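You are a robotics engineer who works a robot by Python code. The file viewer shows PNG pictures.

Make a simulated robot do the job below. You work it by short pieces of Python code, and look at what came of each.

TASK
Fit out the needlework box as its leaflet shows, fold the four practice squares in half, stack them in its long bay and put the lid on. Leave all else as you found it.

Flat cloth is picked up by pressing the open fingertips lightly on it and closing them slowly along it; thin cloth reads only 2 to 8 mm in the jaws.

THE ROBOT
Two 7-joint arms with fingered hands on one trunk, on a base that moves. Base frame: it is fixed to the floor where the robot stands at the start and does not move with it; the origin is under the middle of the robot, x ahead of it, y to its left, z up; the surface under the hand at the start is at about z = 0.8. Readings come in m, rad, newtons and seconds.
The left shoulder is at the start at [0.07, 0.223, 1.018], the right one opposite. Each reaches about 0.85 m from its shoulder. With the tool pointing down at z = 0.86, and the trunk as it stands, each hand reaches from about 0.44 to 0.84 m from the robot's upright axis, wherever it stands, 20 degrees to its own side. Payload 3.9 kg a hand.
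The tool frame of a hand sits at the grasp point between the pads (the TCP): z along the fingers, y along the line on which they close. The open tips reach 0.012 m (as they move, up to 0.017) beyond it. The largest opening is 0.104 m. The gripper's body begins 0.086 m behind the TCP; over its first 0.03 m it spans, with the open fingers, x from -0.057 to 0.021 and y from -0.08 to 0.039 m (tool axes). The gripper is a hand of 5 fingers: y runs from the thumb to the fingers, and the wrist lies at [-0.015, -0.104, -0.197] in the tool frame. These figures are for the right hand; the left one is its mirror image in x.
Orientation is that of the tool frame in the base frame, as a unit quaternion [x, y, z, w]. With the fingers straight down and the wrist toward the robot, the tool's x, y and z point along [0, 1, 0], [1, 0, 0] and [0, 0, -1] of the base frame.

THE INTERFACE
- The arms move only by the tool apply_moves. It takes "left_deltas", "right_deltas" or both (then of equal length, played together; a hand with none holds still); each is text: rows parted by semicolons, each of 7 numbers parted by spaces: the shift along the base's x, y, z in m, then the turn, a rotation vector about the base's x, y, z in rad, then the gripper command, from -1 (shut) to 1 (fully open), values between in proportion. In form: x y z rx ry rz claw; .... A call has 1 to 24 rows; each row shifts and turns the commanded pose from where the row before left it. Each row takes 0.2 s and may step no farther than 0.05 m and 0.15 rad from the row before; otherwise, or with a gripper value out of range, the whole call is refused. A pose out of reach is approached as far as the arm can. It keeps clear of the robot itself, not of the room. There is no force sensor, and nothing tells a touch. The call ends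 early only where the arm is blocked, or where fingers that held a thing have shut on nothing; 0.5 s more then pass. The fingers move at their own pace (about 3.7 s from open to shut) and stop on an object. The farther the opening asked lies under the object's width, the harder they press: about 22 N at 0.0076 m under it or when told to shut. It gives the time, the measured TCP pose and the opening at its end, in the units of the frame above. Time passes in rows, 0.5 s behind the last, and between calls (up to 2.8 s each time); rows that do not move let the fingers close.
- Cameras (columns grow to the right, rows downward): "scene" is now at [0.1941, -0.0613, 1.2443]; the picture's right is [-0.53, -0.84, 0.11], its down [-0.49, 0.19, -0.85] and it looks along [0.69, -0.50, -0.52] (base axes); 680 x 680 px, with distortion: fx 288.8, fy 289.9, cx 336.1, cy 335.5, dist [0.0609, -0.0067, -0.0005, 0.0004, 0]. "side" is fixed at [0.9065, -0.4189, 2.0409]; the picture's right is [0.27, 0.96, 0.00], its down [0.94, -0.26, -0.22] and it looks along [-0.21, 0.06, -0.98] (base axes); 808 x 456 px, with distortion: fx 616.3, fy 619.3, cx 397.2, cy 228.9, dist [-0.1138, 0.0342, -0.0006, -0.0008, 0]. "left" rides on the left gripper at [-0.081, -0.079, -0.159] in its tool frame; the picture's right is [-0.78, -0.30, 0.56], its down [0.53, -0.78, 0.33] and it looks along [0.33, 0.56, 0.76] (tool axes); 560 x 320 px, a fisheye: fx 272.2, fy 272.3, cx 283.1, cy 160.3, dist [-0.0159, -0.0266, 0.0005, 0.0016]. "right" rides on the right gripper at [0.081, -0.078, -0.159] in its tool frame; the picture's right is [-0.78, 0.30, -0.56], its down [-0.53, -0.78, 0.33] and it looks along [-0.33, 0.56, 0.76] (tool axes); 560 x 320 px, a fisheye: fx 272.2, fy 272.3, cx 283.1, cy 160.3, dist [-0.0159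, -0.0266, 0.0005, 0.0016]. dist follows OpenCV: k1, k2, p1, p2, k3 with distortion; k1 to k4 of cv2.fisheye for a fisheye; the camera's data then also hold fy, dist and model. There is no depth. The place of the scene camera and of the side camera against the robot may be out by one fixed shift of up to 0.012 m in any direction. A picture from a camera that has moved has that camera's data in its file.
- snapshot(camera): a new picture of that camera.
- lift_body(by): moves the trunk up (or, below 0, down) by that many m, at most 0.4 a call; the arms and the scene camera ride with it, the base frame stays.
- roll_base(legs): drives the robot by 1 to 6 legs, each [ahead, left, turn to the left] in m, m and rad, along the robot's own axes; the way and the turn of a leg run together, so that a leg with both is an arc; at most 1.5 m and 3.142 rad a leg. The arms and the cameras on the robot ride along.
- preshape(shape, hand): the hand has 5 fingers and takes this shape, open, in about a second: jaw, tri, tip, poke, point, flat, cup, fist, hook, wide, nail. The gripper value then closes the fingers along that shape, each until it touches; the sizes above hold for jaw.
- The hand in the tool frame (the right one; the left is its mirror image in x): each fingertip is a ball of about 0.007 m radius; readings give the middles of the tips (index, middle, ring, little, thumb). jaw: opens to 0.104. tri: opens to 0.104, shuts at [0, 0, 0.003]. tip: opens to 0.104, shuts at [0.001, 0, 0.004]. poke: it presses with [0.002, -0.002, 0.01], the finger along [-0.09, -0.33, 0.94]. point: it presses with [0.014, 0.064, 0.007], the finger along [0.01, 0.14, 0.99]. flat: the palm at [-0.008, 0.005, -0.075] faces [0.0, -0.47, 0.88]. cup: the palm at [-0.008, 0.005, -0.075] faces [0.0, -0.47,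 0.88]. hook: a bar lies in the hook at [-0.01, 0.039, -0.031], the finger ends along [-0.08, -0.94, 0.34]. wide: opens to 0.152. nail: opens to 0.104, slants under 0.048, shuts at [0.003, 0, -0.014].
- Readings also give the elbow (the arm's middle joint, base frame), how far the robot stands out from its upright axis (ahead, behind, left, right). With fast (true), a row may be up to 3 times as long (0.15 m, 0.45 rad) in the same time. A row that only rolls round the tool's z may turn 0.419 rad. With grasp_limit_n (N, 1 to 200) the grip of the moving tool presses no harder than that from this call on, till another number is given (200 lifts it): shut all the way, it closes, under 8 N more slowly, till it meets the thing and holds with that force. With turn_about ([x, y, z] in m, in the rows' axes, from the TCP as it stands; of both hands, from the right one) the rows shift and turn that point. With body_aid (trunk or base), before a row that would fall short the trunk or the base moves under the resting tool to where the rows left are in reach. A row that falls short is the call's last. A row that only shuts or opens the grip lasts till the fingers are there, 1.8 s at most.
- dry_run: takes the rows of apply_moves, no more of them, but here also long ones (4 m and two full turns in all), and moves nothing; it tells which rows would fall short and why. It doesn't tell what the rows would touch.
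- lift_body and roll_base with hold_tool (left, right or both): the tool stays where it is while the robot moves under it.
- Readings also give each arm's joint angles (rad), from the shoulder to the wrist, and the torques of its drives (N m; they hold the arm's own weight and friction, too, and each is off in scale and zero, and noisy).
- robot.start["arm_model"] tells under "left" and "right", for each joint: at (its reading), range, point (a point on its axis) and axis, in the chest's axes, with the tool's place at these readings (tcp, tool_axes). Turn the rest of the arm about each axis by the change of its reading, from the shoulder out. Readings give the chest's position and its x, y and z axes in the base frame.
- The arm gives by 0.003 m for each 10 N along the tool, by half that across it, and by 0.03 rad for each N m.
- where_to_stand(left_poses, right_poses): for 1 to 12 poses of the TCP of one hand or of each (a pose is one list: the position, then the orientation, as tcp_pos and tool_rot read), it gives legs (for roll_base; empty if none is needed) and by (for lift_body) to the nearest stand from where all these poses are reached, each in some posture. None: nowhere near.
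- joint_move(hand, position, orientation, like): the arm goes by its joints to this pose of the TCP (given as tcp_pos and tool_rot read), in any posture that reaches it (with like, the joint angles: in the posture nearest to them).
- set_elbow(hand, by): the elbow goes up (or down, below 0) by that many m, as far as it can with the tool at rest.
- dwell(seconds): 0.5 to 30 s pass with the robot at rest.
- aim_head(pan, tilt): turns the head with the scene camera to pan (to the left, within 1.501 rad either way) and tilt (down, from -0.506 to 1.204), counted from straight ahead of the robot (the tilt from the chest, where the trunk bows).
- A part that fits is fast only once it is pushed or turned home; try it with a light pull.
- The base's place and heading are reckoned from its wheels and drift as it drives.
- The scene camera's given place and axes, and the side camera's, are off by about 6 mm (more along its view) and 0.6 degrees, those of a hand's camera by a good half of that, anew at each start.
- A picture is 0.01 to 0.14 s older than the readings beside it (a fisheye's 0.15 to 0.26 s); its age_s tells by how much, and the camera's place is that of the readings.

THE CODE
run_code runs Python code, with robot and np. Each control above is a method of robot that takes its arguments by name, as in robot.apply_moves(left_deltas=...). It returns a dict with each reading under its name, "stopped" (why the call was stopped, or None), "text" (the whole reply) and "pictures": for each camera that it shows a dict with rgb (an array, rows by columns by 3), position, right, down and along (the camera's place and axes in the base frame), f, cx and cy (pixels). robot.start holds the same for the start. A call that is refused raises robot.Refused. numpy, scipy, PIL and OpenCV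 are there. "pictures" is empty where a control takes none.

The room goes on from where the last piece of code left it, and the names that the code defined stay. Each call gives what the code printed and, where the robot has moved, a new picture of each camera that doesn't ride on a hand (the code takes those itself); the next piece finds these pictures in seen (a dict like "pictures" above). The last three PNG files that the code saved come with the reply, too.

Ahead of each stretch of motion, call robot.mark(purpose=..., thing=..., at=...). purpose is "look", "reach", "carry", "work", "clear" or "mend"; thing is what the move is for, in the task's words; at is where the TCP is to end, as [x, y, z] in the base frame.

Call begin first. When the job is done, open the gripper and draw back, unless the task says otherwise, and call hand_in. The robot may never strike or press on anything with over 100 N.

Request:
begin()

```text
The code runs in /workdir/runs/start0.
clock: 0.0
left_tcp_pos: [0.4998, -0.0636, 1.0087]
left_tool_rot: [0.706, 0.708, 0.0, -0.002]
left_opening: 0.1036
left_shape: jaw
left_fingertips: [[-0.0068, 0.0587, 0.0031], [0.0107, 0.0582, 0.0039], [0.0286, 0.06, 0.0001], [0.0422, 0.0569, -0.0189], [-0.0002, -0.0584, 0.0026]]
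left_joint angles: [2.196, 0.143, -1.443, 1.63, 1.346, -1.677, 1.461]
left_joint torques: [15.66, 2.56, 7.19, -1.88, -0.8, 0.15, -0.01]
left_elbow: [0.369, 0.25, 1.151]
right_tcp_pos: [0.3645, -0.4392, 1.0394]
right_tool_rot: [0.707, 0.707, -0.001, -0.001]
right_opening: 0.1036
right_shape: jaw
right_fingertips: [[0.0061, 0.0585, 0.0031], [-0.0112, 0.0594, 0.0034], [-0.0286, 0.0593, 0.0], [-0.0425, 0.0572, -0.0189], [0.0003, -0.0593, 0.0022]]
right_joint angles: [0.969, 2.096, -0.304, 2.026, 1.99, -1.206, 0.267]
right_joint torques: [1.91, 9.57, 6.28, -2.49, -0.23, 0.75, -0.1]
right_elbow: [-0.025, -0.509, 1.147]
trunk travel left (down, up): [-0.147, 0.245]
robot x, y, heading: [-0.0012, 0.0007, -0.001]
stands out: [0.58, 0.43, 0.3, 0.58]
chest position: [0.0321, -0.0019, 1.0289]
chest axes: [[0.9772, 0.0004, -0.2122], [0.0, 1.0, 0.0019], [0.2122, -0.0018, 0.9772]]
head pan, tilt: [-0.567, 0.365]
at 0 s; pictures: scene, side
```

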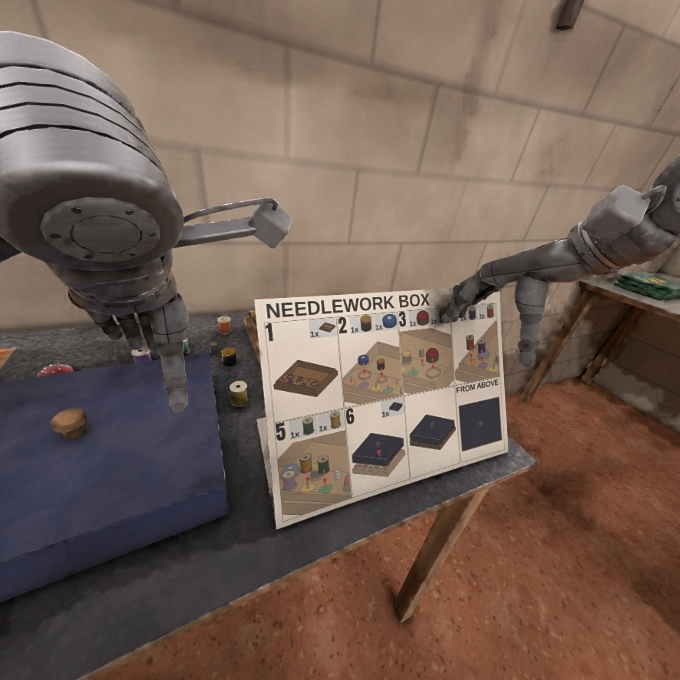

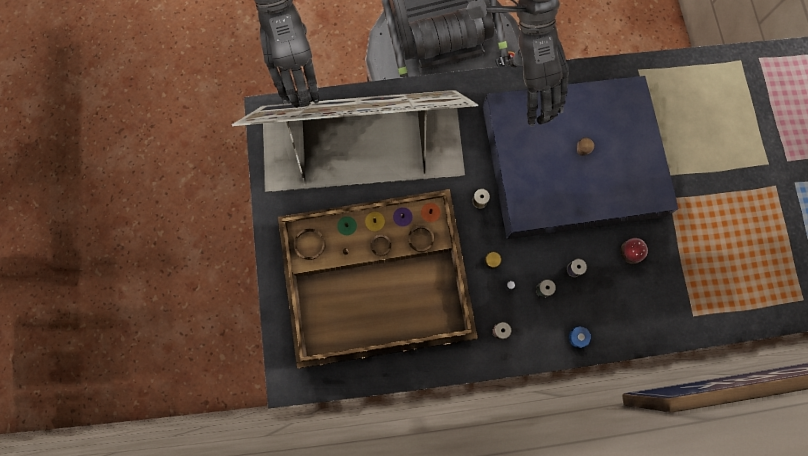

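```python
import numpy as np, cv2, os, json
from PIL import Image
print(robot.start.keys())
print({k:v for k,v in robot.start.items() if k not in('pictures','text')})
P=robot.start['pictures']
for k,v in P.items(): print(k,{a:b for a,b in v.items() if a!='rgb'})
def save(name,rgb,box=None,s=1):
    im=Image.fromarray(rgb)
    if box: im=im.crop(box)
    im=im.resize((int(im.width*s),int(im.height*s)),Image.LANCZOS); im.save(name)
save('leaf.png',P['scene']['rgb'],(245,280,525,540),4.5)
l=robot.snapshot(camera='left'); r=robot.snapshot(camera='right')
print(l.keys())
save('l.png',l['pictures']['left']['rgb'],None,2)
save('r.png',r['pictures']['right']['rgb'],None,2)
```

```text
dict_keys(['stopped', 'text', 'clock', 'left_tcp_pos', 'left_tool_rot', 'left_opening', 'left_shape', 'left_fingertips', 'left_joint angles', 'left_joint torques', 'left_elbow', 'right_tcp_pos', 'right_tool_rot', 'right_opening', 'right_shape', 'right_fingertips', 'right_joint angles', 'right_joint torques', 'right_elbow', 'trunk travel left (down, up)', 'robot x, y, heading', 'stands out', 'chest position', 'chest axes', 'head pan, tilt', 'pictures', 'arm_model'])
{'stopped': None, 'clock': 0.0, 'left_tcp_pos': [0.4998, -0.0636, 1.0087], 'left_tool_rot': [0.706, 0.708, 0.0, -0.002], 'left_opening': 0.1036, 'left_shape': 'jaw', 'left_fingertips': [[-0.0068, 0.0587, 0.0031], [0.0107, 0.0582, 0.0039], [0.0286, 0.06, 0.0001], [0.0422, 0.0569, -0.0189], [-0.0002, -0.0584, 0.0026]], 'left_joint angles': [2.196, 0.143, -1.443, 1.63, 1.346, -1.677, 1.461], 'left_joint torques': [15.66, 2.56, 7.19, -1.88, -0.8, 0.15, -0.01], 'left_elbow': [0.369, 0.25, 1.151], 'right_tcp_pos': [0.3645, -0.4392, 1.0394], 'right_tool_rot': [0.707, 0.707, -0.001, -0.001], 'right_opening': 0.1036, 'right_shape': 'jaw', 'right_fingertips':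 [[0.0061, 0.0585, 0.0031], [-0.0112, 0.0594, 0.0034], [-0.0286, 0.0593, 0.0], [-0.0425, 0.0572, -0.0189], [0.0003, -0.0593, 0.0022]], 'right_joint angles': [0.969, 2.096, -0.304, 2.026, 1.99, -1.206, 0.267], 'right_joint torques': [1.91, 9.57, 6.28, -2.49, -0.23, 0.75, -0.1], 'right_elbow': [-0.025, -0.509, 1.147], 'trunk travel left (down, up)': [-0.147, 0.245], 'robot x, y, heading': [-0.0012, 0.0007, -0.001], 'stands out': [0.58, 0.43, 0.3, 0.58], 'chest position': [0.0321, -0.0019, 1.0289], 'chest axes': [[0.9772, 0.0004, -0.2122], [0.0, 1.0, 0.0019], [0.2122, -0.0018, 0.9772]], 'head pan, tilt': [-0.567, 0.365], 'arm_model': {'left': {'at': [2.19493, 0.14329, -1.44339, 1.63049, 1.34513, -1.67709, 1.46084], 'range': [[-1.15192, 2.96706], [-0.40143, 2.56563], [-2.56563, 2.56563], [0.03491, 2.51327], [-2.86234, 2.86234], [-2.00713, 2.00713], [-3.00197, 3.00197]], 'point': [[0.0398, 0.1554, -0.0028], [0.0398, 0.2249, -0.0029], [0.1187, 0.239, 0.054], [0.3036, 0.2523, 0.1905], [0.3189, 0.1584, 0.217], [0.3173, -0.0448, 0.2485], [0.3589, -0.0448, 0.2125]], 'axis': [[-0.0004, -1.0, 0.0018], [-0.585, 0.0017, 0.811], [-0.8028, -0.1435, -0.5787], [0.5949, -0.1275, -0.7936], [0.0078, 0.9882, -0.1529], [-0.6503, -0.1111, -0.7515], [-0.7562, -0.0001, 0.6543]], 'slides': [False, False, False, False, False, False, False], 'tcp': [0.4609, -0.0599, 0.0776], 'tool_axes': [[-0.001, 1.0, -0.0011], [0.9777, 0.0012, 0.2101], [0.2101, -0.0008, -0.9777]]}, 'right': {'at': [0.96813, 2.09649, -0.30404, 2.02668, 1.9888, -1.20637, 0.26669], 'range': [[-1.15192, 2.96706], [-0.40143, 2.56563], [-2.56563, 2.56563], [0.03491, 2.51327], [-2.86234, 2.86234], [-2.00713, 2.00713], [-3.00197, 3.00197]], 'point': [[0.0397, -0.1516, -0.0022], [0.0396, -0.2212, -0.0021], [-0.0011, -0.3061, 0.026], [-0.0809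, -0.5073, 0.1043], [0.0014, -0.5003, 0.1585], [0.178, -0.4496, 0.2508], [0.2197, -0.4498, 0.2149]], 'axis': [[-0.0004, -1.0, 0.0018], [-0.5662, -0.0013, -0.8243], [-0.414, -0.8643, 0.2857], [-0.5105, 0.4803, 0.7132], [0.8589, 0.2464, 0.4489], [0.1708, -0.9643, 0.2025], [0.7573, -0.003, -0.6531]], 'slides': [False, False, False, False, False, False, False], 'tcp': [0.3219, -0.4353, 0.0801], 'tool_axes': [[0.0014, 1.0, -0.003], [0.9773, -0.0007, 0.2117], [0.2117, -0.0032, -0.9773]]}}}
scene {'position': array([ 0.1941, -0.0613,  1.2443]), 'right': array([-0.5254, -0.8434,  0.1125]), 'down': array([-0.4918,  0.1931, -0.849 ]), 'along': array([ 0.6943, -0.5014, -0.5163]), 'f': 288.8, 'cx': 336.1, 'cy': 335.5, 'fy': 289.9, 'dist': array([ 0.0609, -0.0067, -0.0005,  0.0004,  0.    ]), 'model': 'radial', 'age_s': 0.041}
right {'position': array([ 0.2871, -0.3576,  1.1988]), 'right': array([ 0.2973, -0.7759,  0.5564]), 'down': array([-0.7769, -0.5353, -0.3313]), 'along': array([ 0.555 , -0.3338, -0.762 ]), 'f': 272.2, 'cx': 283.1, 'cy': 160.3, 'fy': 272.3, 'dist': array([-0.0159, -0.0266,  0.0005,  0.0016]), 'model': 'fisheye', 'age_s': 0.199}
left {'position': array([ 0.4214, -0.1443,  1.1669]), 'right': array([-0.296 , -0.7753, -0.558 ]), 'down': array([-0.779 ,  0.5339, -0.3286]), 'along': array([ 0.5527,  0.3374, -0.7621]), 'f': 272.2, 'cx': 283.1, 'cy': 160.3, 'fy': 272.3, 'dist': array([-0.0159, -0.0266,  0.0005,  0.0016]), 'model': 'fisheye', 'age_s': 0.219}
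side {'position': array([ 0.9065, -0.4189,  2.0409]), 'right': array([0.2697, 0.9629, 0.    ]), 'down': array([ 0.9397, -0.2632, -0.2184]), 'along': array([-0.2103,  0.0589, -0.9759]), 'f': 616.3, 'cx': 397.2, 'cy': 228.9, 'fy': 619.3, 'dist': array([-0.1138,  0.0342, -0.0006, -0.0008,  0.    ]), 'model': 'radial', 'age_s': 0.042}
dict_keys(['stopped', 'text', 'taken', 'pictures'])
at 0 s; pictures: leaf.png, l.png, r.png
```

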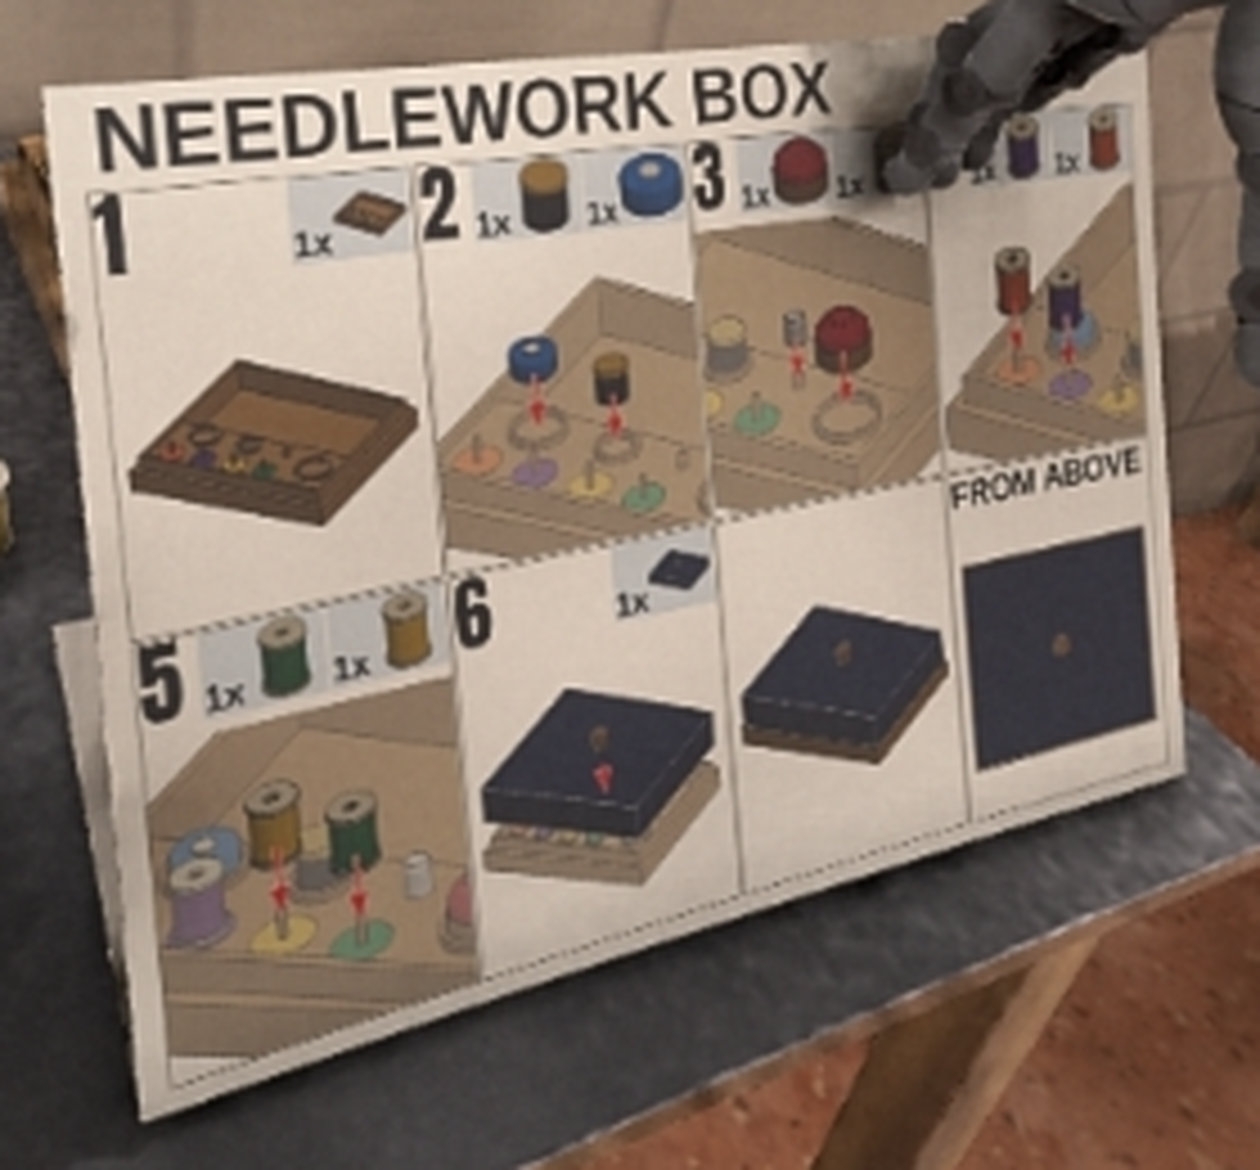

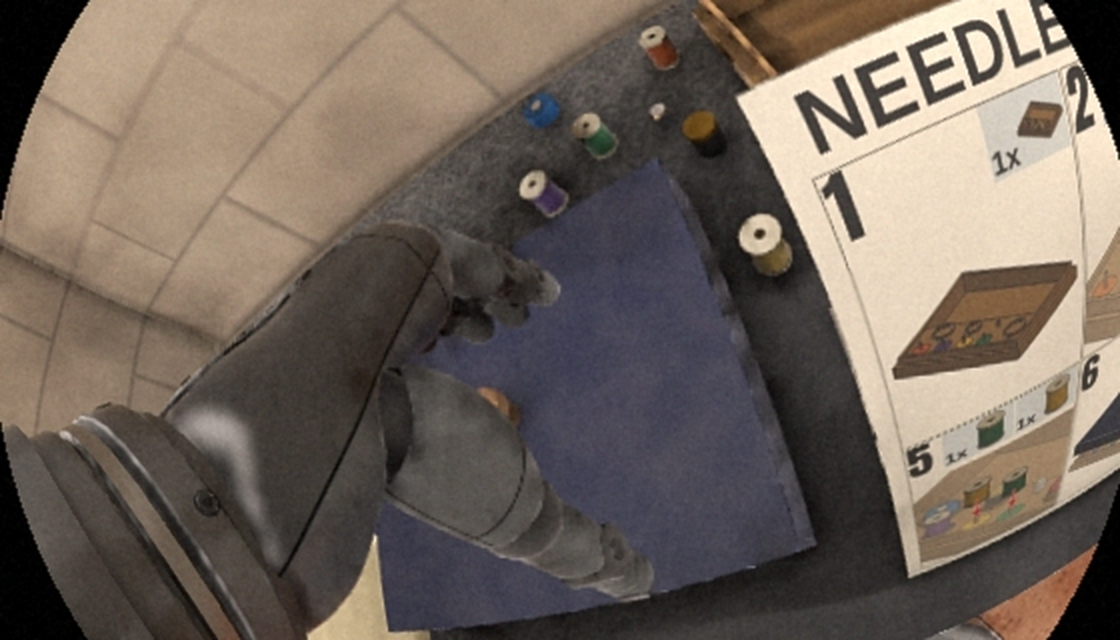

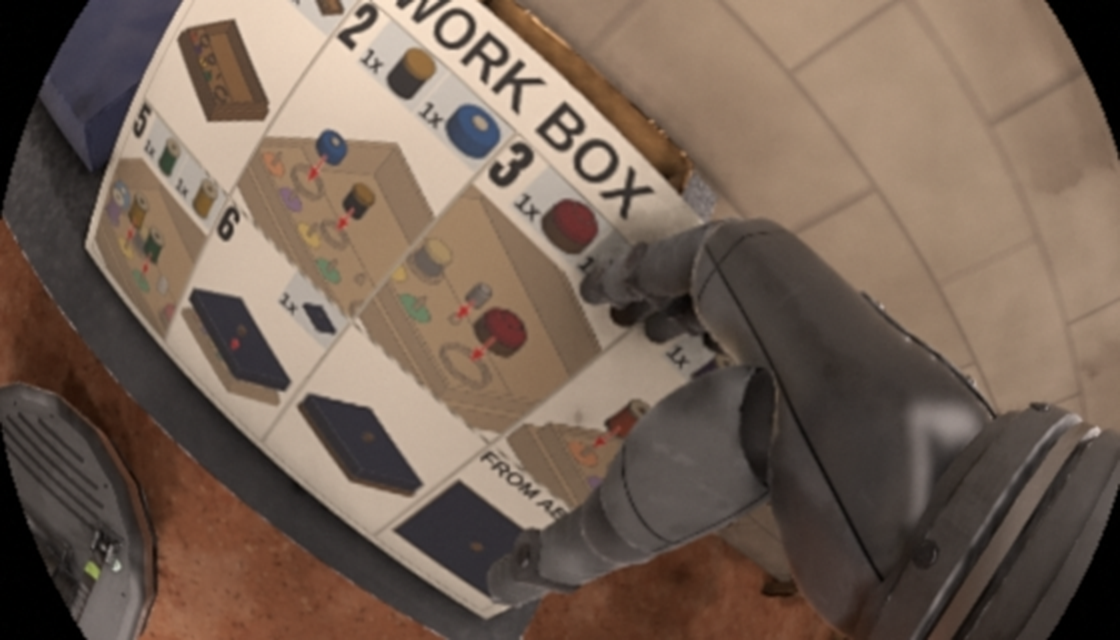

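```python
from scipy.spatial.transform import Rotation as Rot
def Kof(c): return np.array([[c['f'],0,c['cx']],[0,c.get('fy',c['f']),c['cy']],[0,0,1.]])
def Rof(c):
    R=np.array([c['right'],c['down'],c['along']],float)
    u,s,vt=np.linalg.svd(R); return u@vt
def ray(c,uv):
    uv=np.array(uv,float).reshape(-1,1,2)
    if c['model']=='fisheye': n=cv2.fisheye.undistortPoints(uv,Kof(c),np.array(c['dist'],float))
    else: n=cv2.undistortPointsIter(uv,Kof(c),np.array(c['dist'],float),None,None,(cv2.TERM_CRITERIA_COUNT|cv2.TERM_CRITERIA_EPS,50,1e-9))
    n=n.reshape(-1,2); d=np.c_[n,np.ones(len(n))]@Rof(c)
    return d/np.linalg.norm(d,axis=1)[:,None]
def onz(c,uv,z):
    d=ray(c,uv); p=np.array(c['position']); t=(z-p[2])/d[:,2]
    o=p+d*t[:,None]
    return o[0] if np.array(uv).ndim==1 else o
def proj(c,X):
    X1=np.array(X,float).reshape(-1,3); Y=(X1-np.array(c['position']))@Rof(c).T
    if c['model']=='fisheye':
        r=np.hypot(Y[:,0],Y[:,1]); th=np.arctan2(r,Y[:,2]); k=c['dist']
        td=th*(1+k[0]*th**2+k[1]*th**4+k[2]*th**6+k[3]*th**8)
        uv=np.c_[c['f']*td*Y[:,0]/np.maximum(r,1e-9)+c['cx'],c['fy']*td*Y[:,1]/np.maximum(r,1e-9)+c['cy']]
    else:
        uv=cv2.projectPoints(Y.reshape(-1,1,3),np.zeros(3),np.zeros(3),Kof(c),np.array(c['dist'],float))[0].reshape(-1,2)
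    return uv[0] if np.array(X).ndim==1 else uv
def tri(obs):
    A=np.zeros((3,3));b=np.zeros(3);L=[]
    for c,uv in obs:
        d=ray(c,uv)[0];p=np.array(c['position']);M=np.eye(3)-np.outer(d,d);A+=M;b+=M@p;L.append((M,p))
    X=np.linalg.solve(A,b)
    return X,[round(float(np.linalg.norm(M@(X-p))),4) for M,p in L]
def ortho(c,x0,x1,y0,y1,z,res=0.001,name=None,grid=0.05,rgb=None):
    xs=np.arange(x1,x0,-res); ys=np.arange(y1,y0,-res)
    Xg,Yg=np.meshgrid(xs,ys,indexing='ij')
    uv=proj(c,np.c_[Xg.ravel(),Yg.ravel(),np.full(Xg.size,z)]).astype(np.float32)
    im=cv2.remap(c['rgb'] if rgb is None else rgb,uv[:,0].reshape(Xg.shape),uv[:,1].reshape(Xg.shape),cv2.INTER_CUBIC)
    if grid:
        im=im.copy()
        for x in np.arange(np.ceil(x0/grid)*grid,x1,grid):
            r=int(round((x1-x)/res)); cv2.line(im,(0,r),(12,r),(0,255,255),1); cv2.putText(im,'%.2f'%x,(14,r+4),0,0.4,(0,255,255),1)
            for y in np.arange(np.ceil(y0/grid)*grid,y1,grid):
                cc=int(round((y1-y)/res)); cv2.drawMarker(im,(cc,r),(0,255,255),cv2.MARKER_CROSS,5,1)
        for y in np.arange(np.ceil(y0/grid)*grid,y1,grid):
            cc=int(round((y1-y)/res)); cv2.line(im,(cc,0),(cc,12),(0,255,255),1); cv2.putText(im,'%.2f'%y,(cc-16,26),0,0.4,(0,255,255),1)
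    if name: Image.fromarray(im).save(name)
    return im
def snap(cam): return robot.snapshot(camera=cam)['pictures'][cam]
def snapavg(cam,n=6):
    cs=[snap(cam) for i in range(n)]; c=dict(cs[-1]); c['rgb']=np.mean([x['rgb'].astype(float) for x in cs],0).round().astype(np.uint8); return c
def crop(c,box,s,name=None,g=1.0,step=10):
    im=Image.fromarray(c['rgb']).crop(box); im=im.resize((int(im.width*s),int(im.height*s)),Image.BICUBIC)
    a=np.array(im)
    if g!=1: a=(255*(a/255.)**g).astype(np.uint8)
    if step:
        for u in range(-(-box[0]//step)*step,box[2],step):
            x=int((u-box[0]+.5)*s); cv2.line(a,(x,0),(x,6),(0,255,255),1); 
            if (u//step)%2==0: cv2.putText(a,str(u),(x-12,18),0,0.38,(0,255,255),1)
        for v in range(-(-box[1]//step)*step,box[3],step):
            y=int((v-box[1]+.5)*s); cv2.line(a,(0,y),(6,y),(0,255,255),1)
            if (v//step)%2==0: cv2.putText(a,str(v),(8,y+4),0,0.38,(0,255,255),1)
    if name: Image.fromarray(a).save(name)
    return a
S0=snapavg('side',8); C0=snapavg('scene',6); L0=snapavg('left',6); R0=snapavg('right',4)
ortho(S0,0.25,1.1,-0.85,0.55,0.8,0.001,'o.png')
crop(S0,(265,175,495,375),5,'b.png',0.75)
crop(S0,(460,170,680,370),5,'c.png',0.75)
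```

```text
at 0 s; pictures: o.png, b.png, c.png
```

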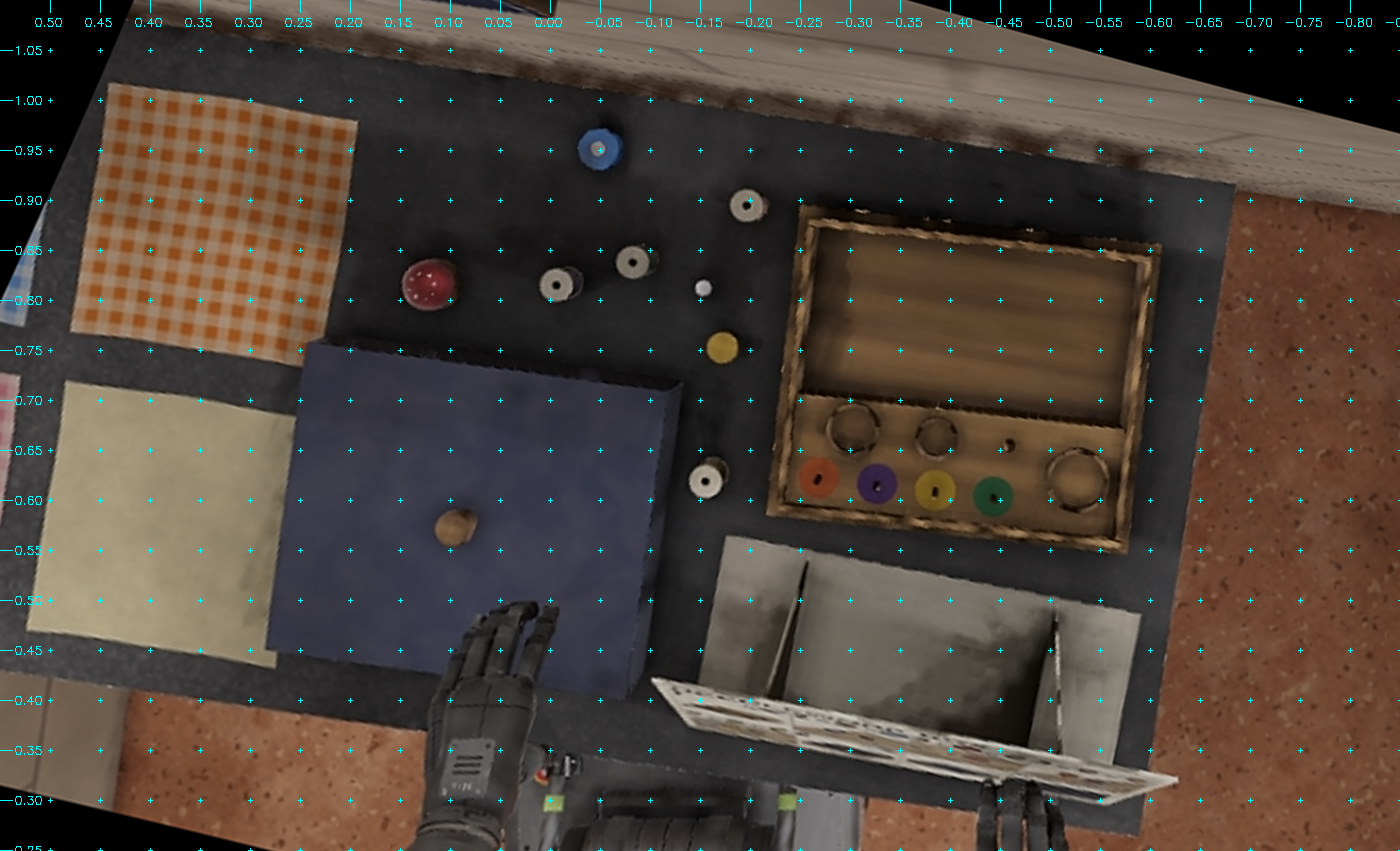

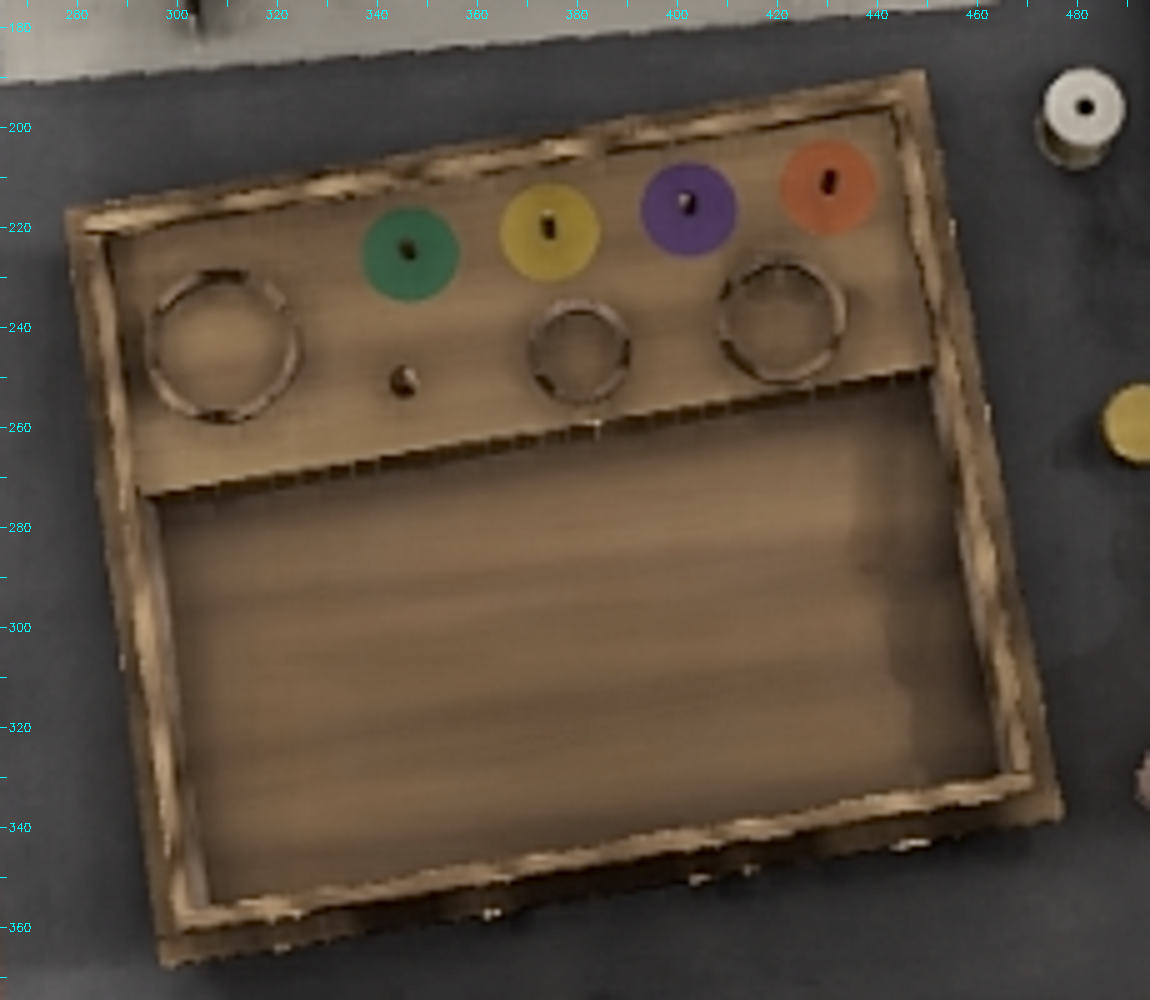

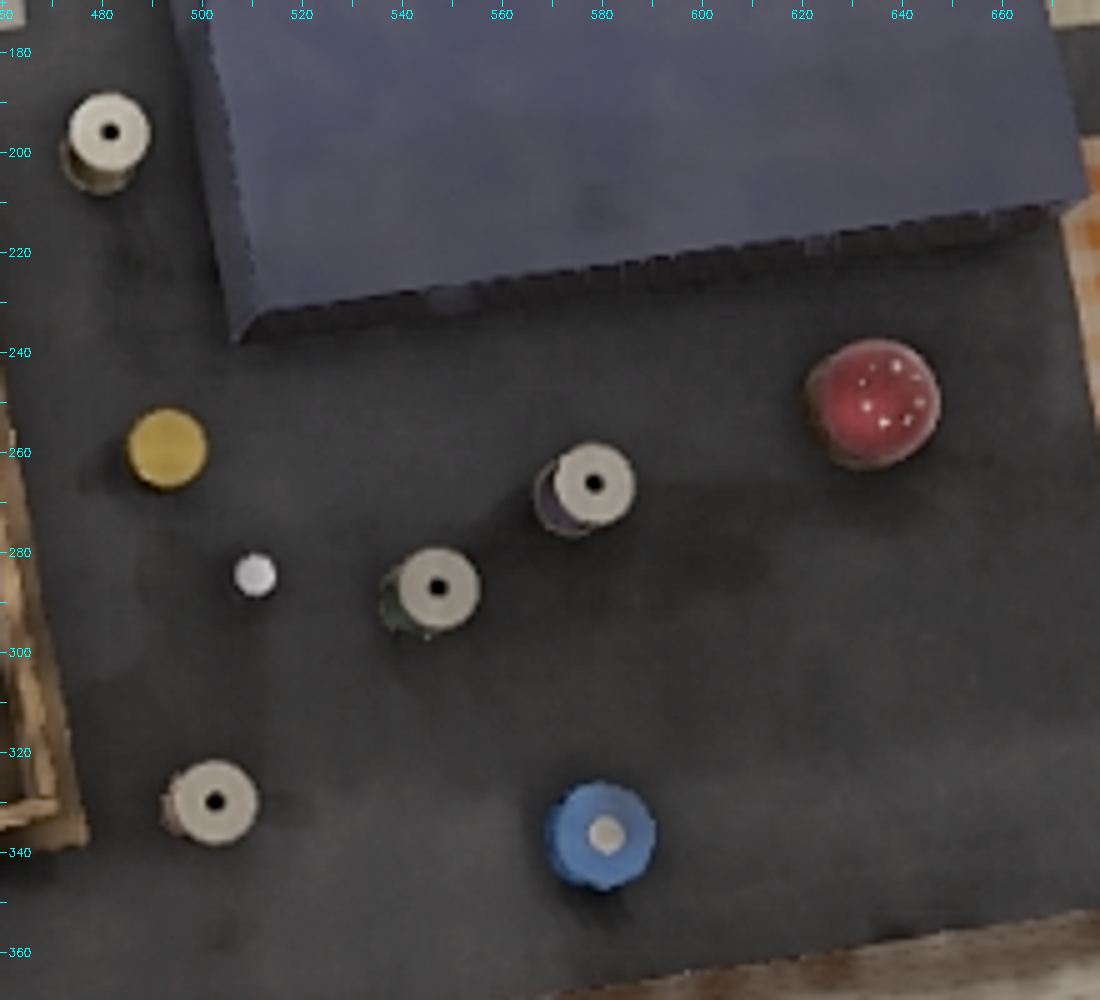

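```python
crop(S0,(220,60,500,200),4.5,'a.png',0.8)
crop(L0,(240,0,440,160),6,'b.png',0.7)
crop(C0,(0,280,300,480),4.5,'c.png',0.7)
```

```text
at 0 s; pictures: a.png, b.png, c.png
```

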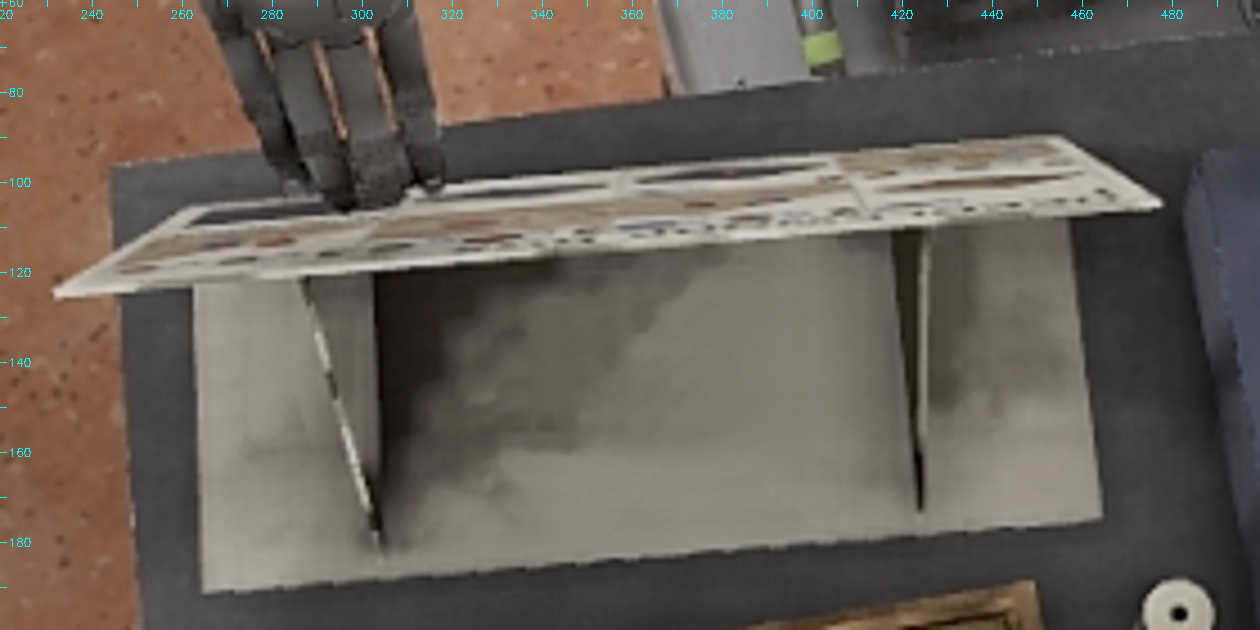

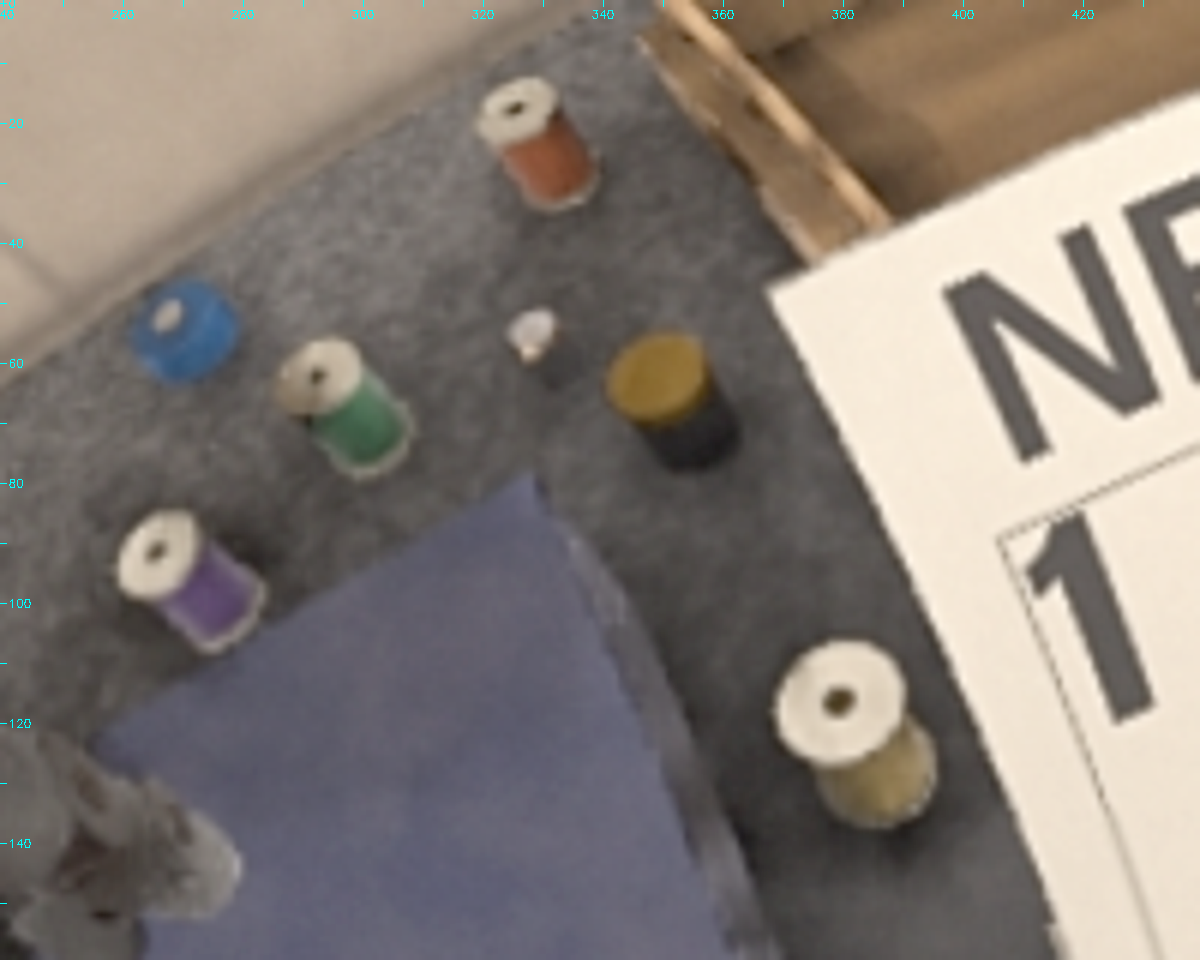

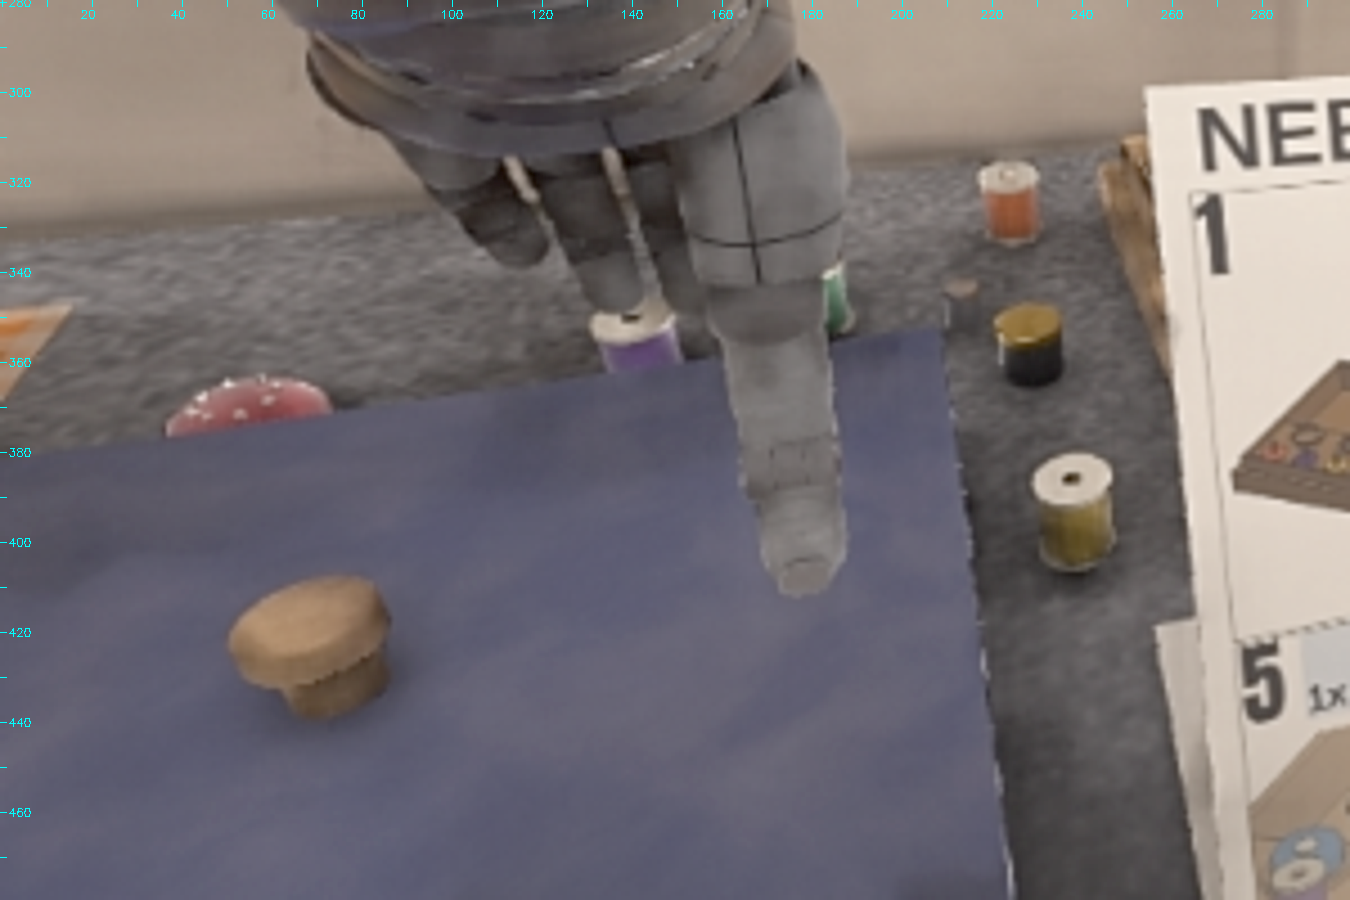

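```python
np.set_printoptions(precision=4,suppress=True)
def cp(box,s,x,y): return (box[0]+x/s-0.5, box[1]+y/s-0.5)
sa=lambda x,y:cp((220,60),4.5,x,y); lb=lambda x,y:cp((240,0),6,x,y); cc=lambda x,y:cp((0,280),4.5,x,y)
sc=lambda x,y:cp((460,170),5,x,y); sb=lambda x,y:cp((265,175),5,x,y); cl=lambda x,y:cp((245,280),4.5,x,y)
F={
'yel':[(S0,sc(111,132)),(L0,lb(839,702)),(C0,cc(1072,479))],
'org':[(S0,sc(215,802)),(L0,lb(516,108)),(C0,cc(1009,175))],
'grn':[(S0,sc(438,587)),(L0,lb(318,377))],
'pur':[(S0,sc(594,483)),(L0,lb(157,552)),(C0,cc(631,318))],
'case':[(S0,sc(168,447)),(L0,lb(659,375)),(C0,cc(1029,321))],
'thim':[(S0,sc(256,575)),(L0,lb(532,332)),(C0,cc(962,288))],
'tape':[(S0,sc(606,834)),(L0,lb(168,315))],
'leafTL':[(S0,sa(1163,206)),(L0,lb(767,290)),(C0,cc(1146,88))],
'leafTR':[(S0,sa(53,295)),(C0,cl(1143,30))],
'leafBL':[(S0,sa(1060,137)),(C0,cl(142,1120)),(L0,(454,288))],
'leafBR':[(S0,sa(188,207)),(C0,cl(1185,772))],
'leafbaseL':[(S0,sa(1102,517)),(C0,cc(1156,627))],
'lidFR':[(S0,sc(258,312)),(L0,lb(530,473)),(C0,cc(938,328))],
'knob':[(S0,(586,146)),(C0,cc(308,618))],
}
for k,o in F.items():
    print(k,*tri(o), '| pairs', [tri([o[0],o[j]])[0] for j in range(1,len(o))])
```

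```text
yel [ 0.6286 -0.1625  0.8494] [0.0031, 0.0073, 0.006] | pairs [array([ 0.628 , -0.1612,  0.8372]), array([ 0.6319, -0.1646,  0.8538])]
org [ 0.8946 -0.2028  0.8487] [0.0024, 0.009, 0.0085] | pairs [array([ 0.8955, -0.2016,  0.8374]), array([ 0.8958, -0.205 ,  0.8571])]
grn [ 0.8397 -0.0914  0.8372] [0.0011, 0.0011] | pairs [array([ 0.8397, -0.0914,  0.8372])]
pur [ 0.8172 -0.0199  0.8487] [0.0026, 0.0074, 0.0071] | pairs [array([ 0.8176, -0.0176,  0.8386]), array([ 0.8192, -0.0219,  0.8549])]
case [ 0.7563 -0.1778  0.8422] [0.0027, 0.0087, 0.0079] | pairs [array([ 0.7564, -0.1765,  0.83  ]), array([ 0.759 , -0.1799,  0.8493])]
thim [ 0.8136 -0.1575  0.832 ] [0.0025, 0.0087, 0.0079] | pairs [array([ 0.8142, -0.1556,  0.8203]), array([ 0.8157, -0.1599,  0.8393])]
tape [ 0.9505 -0.052   0.8198] [0.0014, 0.0014] | pairs [array([ 0.9505, -0.052 ,  0.8198])]
leafTL [ 0.5268 -0.1682  1.073 ] [0.0032, 0.0081, 0.0078] | pairs [array([ 0.5254, -0.1675,  1.0631]), array([ 0.5318, -0.1706,  1.0787])]
leafTR [ 0.4507 -0.5826  1.0795] [0.0025, 0.0025] | pairs [array([ 0.4507, -0.5826,  1.0795])]
leafBL [ 0.3813 -0.1405  0.8182] [0.0023, 0.0014, 0.0033] | pairs [array([ 0.3825, -0.142 ,  0.8176]), array([ 0.377 , -0.1384,  0.8036])]
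leafBR [ 0.3036 -0.5542  0.8216] [0.0021, 0.0021] | pairs [array([ 0.3036, -0.5542,  0.8216])]
leafbaseL [ 0.57   -0.1785  0.8188] [0.0011, 0.0011] | pairs [array([ 0.57  , -0.1785,  0.8188])]
lidFR [ 0.7197 -0.1329  0.8753] [0.004, 0.0076, 0.0072] | pairs [array([ 0.7194, -0.1319,  0.8648]), array([ 0.7224, -0.1352,  0.881 ])]
knob [0.6024 0.055  0.9082] [0.0026, 0.0026] | pairs [array([0.6024, 0.055 , 0.9082])]
at 0 s; pictures: none, as the robot has not moved
```

```python
AM=robot.start['arm_model']
def rv(a,t): return Rot.from_rotvec(np.array(a)/np.linalg.norm(a)*t).as_matrix()
def fk(hand,q,chest):
    m=AM[hand]; R=np.eye(3); t=np.zeros(3); pts=[]; axs=[]
    for i in range(7):
        p=np.array(m['point'][i]); a=np.array(m['axis'][i])
        pts.append(R@p+t); axs.append(R@a)
        Ri=rv(a,q[i]-m['at'][i]); t=t+R@(p-Ri@p); R=R@Ri
    tcp=R@np.array(m['tcp'])+t; T=R@np.array(m['tool_axes']).T
    cpos,cR=chest
    return cR@tcp+cpos, cR@T, np.array(pts)@cR.T+cpos, np.array(axs)@cR.T
def chest_of(r): return np.array(r['chest position']),np.array(r['chest axes']).T
st=robot.start
for h in('left','right'):
    p,T,pts,ax=fk(h,st[h+'_joint angles'],chest_of(st)); print(p,st[h+'_tcp_pos'],st[h+'_elbow']); print(pts)
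R_DOWN=np.array([[0,1,0],[1,0,0],[0,0,-1.]]).T
def Ry(yaw,pitch=0,roll=0):
    # yaw about z; pitch>0: fingers swing forward; roll about the heading axis
    return Rot.from_euler('z',yaw,degrees=True).as_matrix()@Rot.from_euler('y',-pitch,degrees=True).as_matrix()@Rot.from_euler('x',roll,degrees=True).as_matrix()@R_DOWN
def Q(R): return Rot.from_matrix(R).as_quat().tolist()
print(robot.dry_run(left_deltas='0.15 0 0.1 0 0 -0.8 1; 0 -0.3 0 0 0 -0.8 1; 0 0 -0.2 0 0 0 1'))
poses=[[0.95,-0.05,0.82]+Q(Ry(-60)),[0.82,0.11,0.83]+Q(Ry(-60)),[0.63,-0.525,0.87]+Q(Ry(-100)),[0.63,-0.16,0.84]+Q(Ry(-100))]
print(robot.where_to_stand(left_poses=poses))
crop(S0,(330,0,600,130),5,'a.png',0.7)
```

```text
[ 0.4988 -0.062   1.0073] [0.4998, -0.0636, 1.0087] [0.369, 0.25, 1.151]
[[ 0.0704  0.1535  1.018 ]
 [ 0.0704  0.223   1.018 ]
 [ 0.1595  0.237   1.057 ]
 [ 0.3691  0.2501  1.1514]
 [ 0.3896  0.1562  1.174 ]
 [ 0.3947 -0.0471  1.2048]
 [ 0.4277 -0.047   1.1608]]
[ 0.3638 -0.437   1.0384] [0.3645, -0.4392, 1.0394] [-0.025, -0.509, 1.147]
[[ 0.0704 -0.1535  1.018 ]
 [ 0.0704 -0.2231  1.018 ]
 [ 0.0365 -0.3081  1.0539]
 [-0.0248 -0.5095  1.1468]
 [ 0.067  -0.5026  1.1825]
 [ 0.2591 -0.4521  1.2356]
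 [ 0.2923 -0.4521  1.1917]]
{'stopped': None, 'text': 'left hand would fall short: row 2, 3 (row 2: the arm is stretched; short by 0.284 m and 0.75 rad; no clear posture reaches the last pose from here; it does with the base 0.141 m ahead and -0.141 to the left; with body_aid the robot looks for a place from which the rows are in reach)\nleft fingertips at the last pose, as now bent (base frame): [[0.641, -0.42, 0.905], [0.658, -0.422, 0.904], [0.675, -0.423, 0.908], [0.69, -0.421, 0.927], [0.651, -0.304, 0.906]]', 'left hand would fall short': 'row 2, 3 (row 2: the arm is stretched; short by 0.284 m and 0.75 rad; no clear posture reaches the last pose from here; it does with the base 0.141 m ahead and -0.141 to the left; with body_aid the robot looks for a place from which the rows are in reach)', 'left fingertips at the last pose, as now bent (base frame)': [[0.641, -0.42, 0.905], [0.658, -0.422, 0.904], [0.675, -0.423, 0.908], [0.69, -0.421, 0.927], [0.651, -0.304, 0.906]], 'pictures': {}}
{'stopped': None, 'text': 'legs: [[0.225, -0.15, 0.0], [0.0, 0.0, -0.524]]\nby: 0.0', 'legs': [[0.225, -0.15, 0.0], [0.0, 0.0, -0.524]], 'by': 0.0, 'pictures': {}}
at 0 s; pictures: scene, side, a.png
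```

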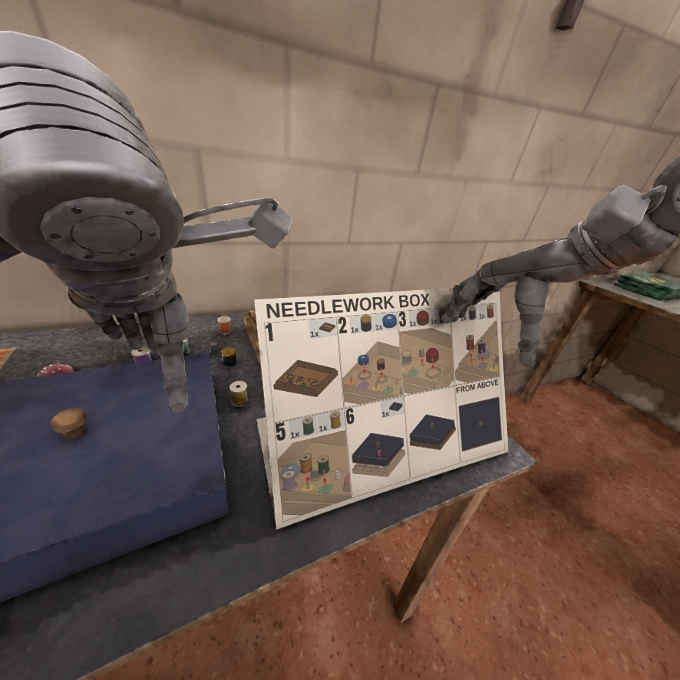

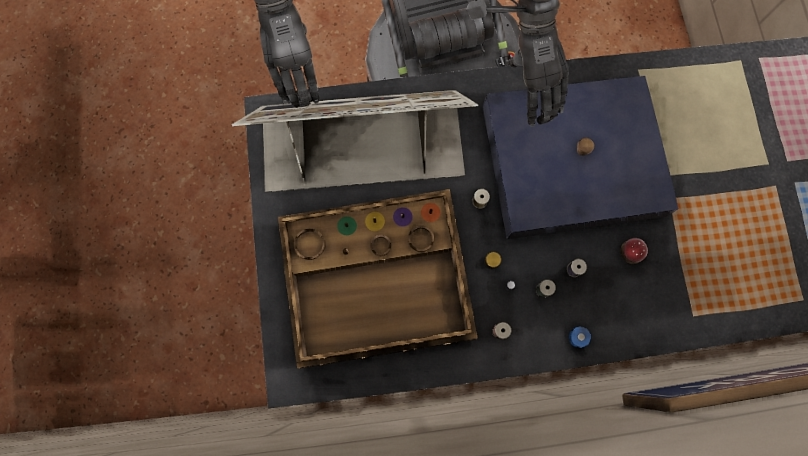

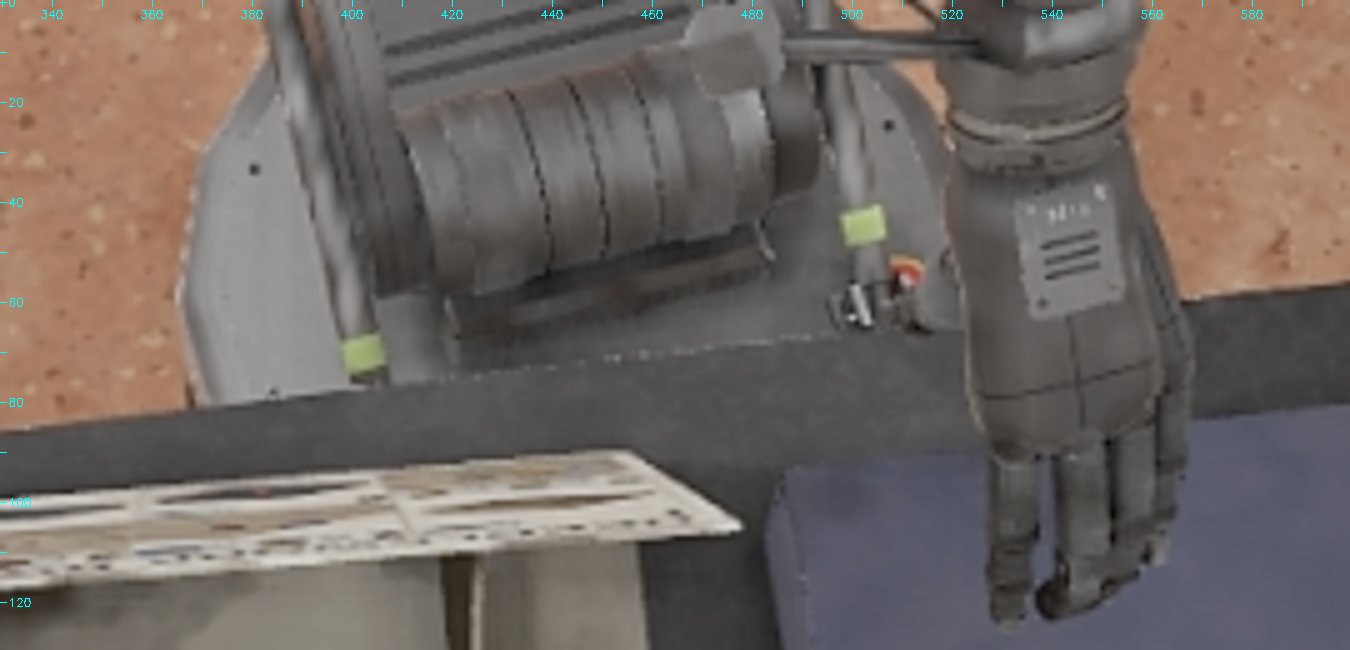

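```python
def show(r,keys=('left_tcp_pos','left_tool_rot','left_opening','left_joint angles','left_elbow','right_tcp_pos','right_tool_rot','right_opening','right_joint angles','right_elbow','robot x, y, heading','chest position')):
    print('stopped:',r['stopped'],'| t',r.get('clock'))
    for k in keys:
        if k in r: print('  ',k,r[k])
robot.mark(purpose='reach',thing='tape measure (raise the arms above the leaflet)',at=[0.50,-0.064,1.21])
r=robot.lift_body(by=0.2); print(r['text'])
robot.mark(purpose='look',thing='box, parts and practice squares',at=[0.50,-0.064,1.21])
r=robot.aim_head(pan=-0.1,tilt=0.65); LAST=r
C1=snapavg('scene',6); save('a.png',C1['rgb'],None,2)
```

```text
clock: 3.1
left_tcp_pos: [0.4994, -0.0635, 1.208]
left_tool_rot: [0.707, 0.707, 0.001, -0.001]
left_opening: 0.1036
left_shape: jaw
left_fingertips: [[-0.0068, 0.0587, 0.0031], [0.0107, 0.0582, 0.0039], [0.0286, 0.06, 0.0001], [0.0422, 0.0569, -0.0189], [-0.0002, -0.0584, 0.0026]]
left_joint angles: [1.655, 0.04, -1.11, 1.454, 0.923, -1.866, 1.178]
left_joint torques: [18.24, 0.51, 7.03, 0.29, -0.57, 0.37, -0.05]
left_elbow: [0.339, 0.218, 1.266]
right_tcp_pos: [0.364, -0.4394, 1.239]
right_tool_rot: [0.707, 0.707, 0.0, -0.002]
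right_opening: 0.1036
right_shape: jaw
right_fingertips: [[0.0061, 0.0585, 0.0031], [-0.0112, 0.0594, 0.0034], [-0.0286, 0.0593, 0.0], [-0.0425, 0.0572, -0.0189], [0.0003, -0.0593, 0.0022]]
right_joint angles: [0.449, 1.826, 0.059, 1.925, 1.758, -1.347, 0.368]
right_joint torques: [4.99, 12.75, 7.24, -1.61, -0.24, 0.76, -0.12]
right_elbow: [-0.005, -0.54, 1.316]
trunk travel left (down, up): [-0.347, 0.045]
robot x, y, heading: [-0.0012, 0.0007, -0.001]
stands out: [0.58, 0.34, 0.29, 0.61]
chest position: [-0.027, -0.0026, 1.2349]
chest axes: [[1.0, 0.0001, -0.009], [0.0, 1.0, 0.0021], [0.009, -0.0021, 1.0]]
head pan, tilt: [-0.567, 0.365]
at 4 s; pictures: scene, side, a.png
```

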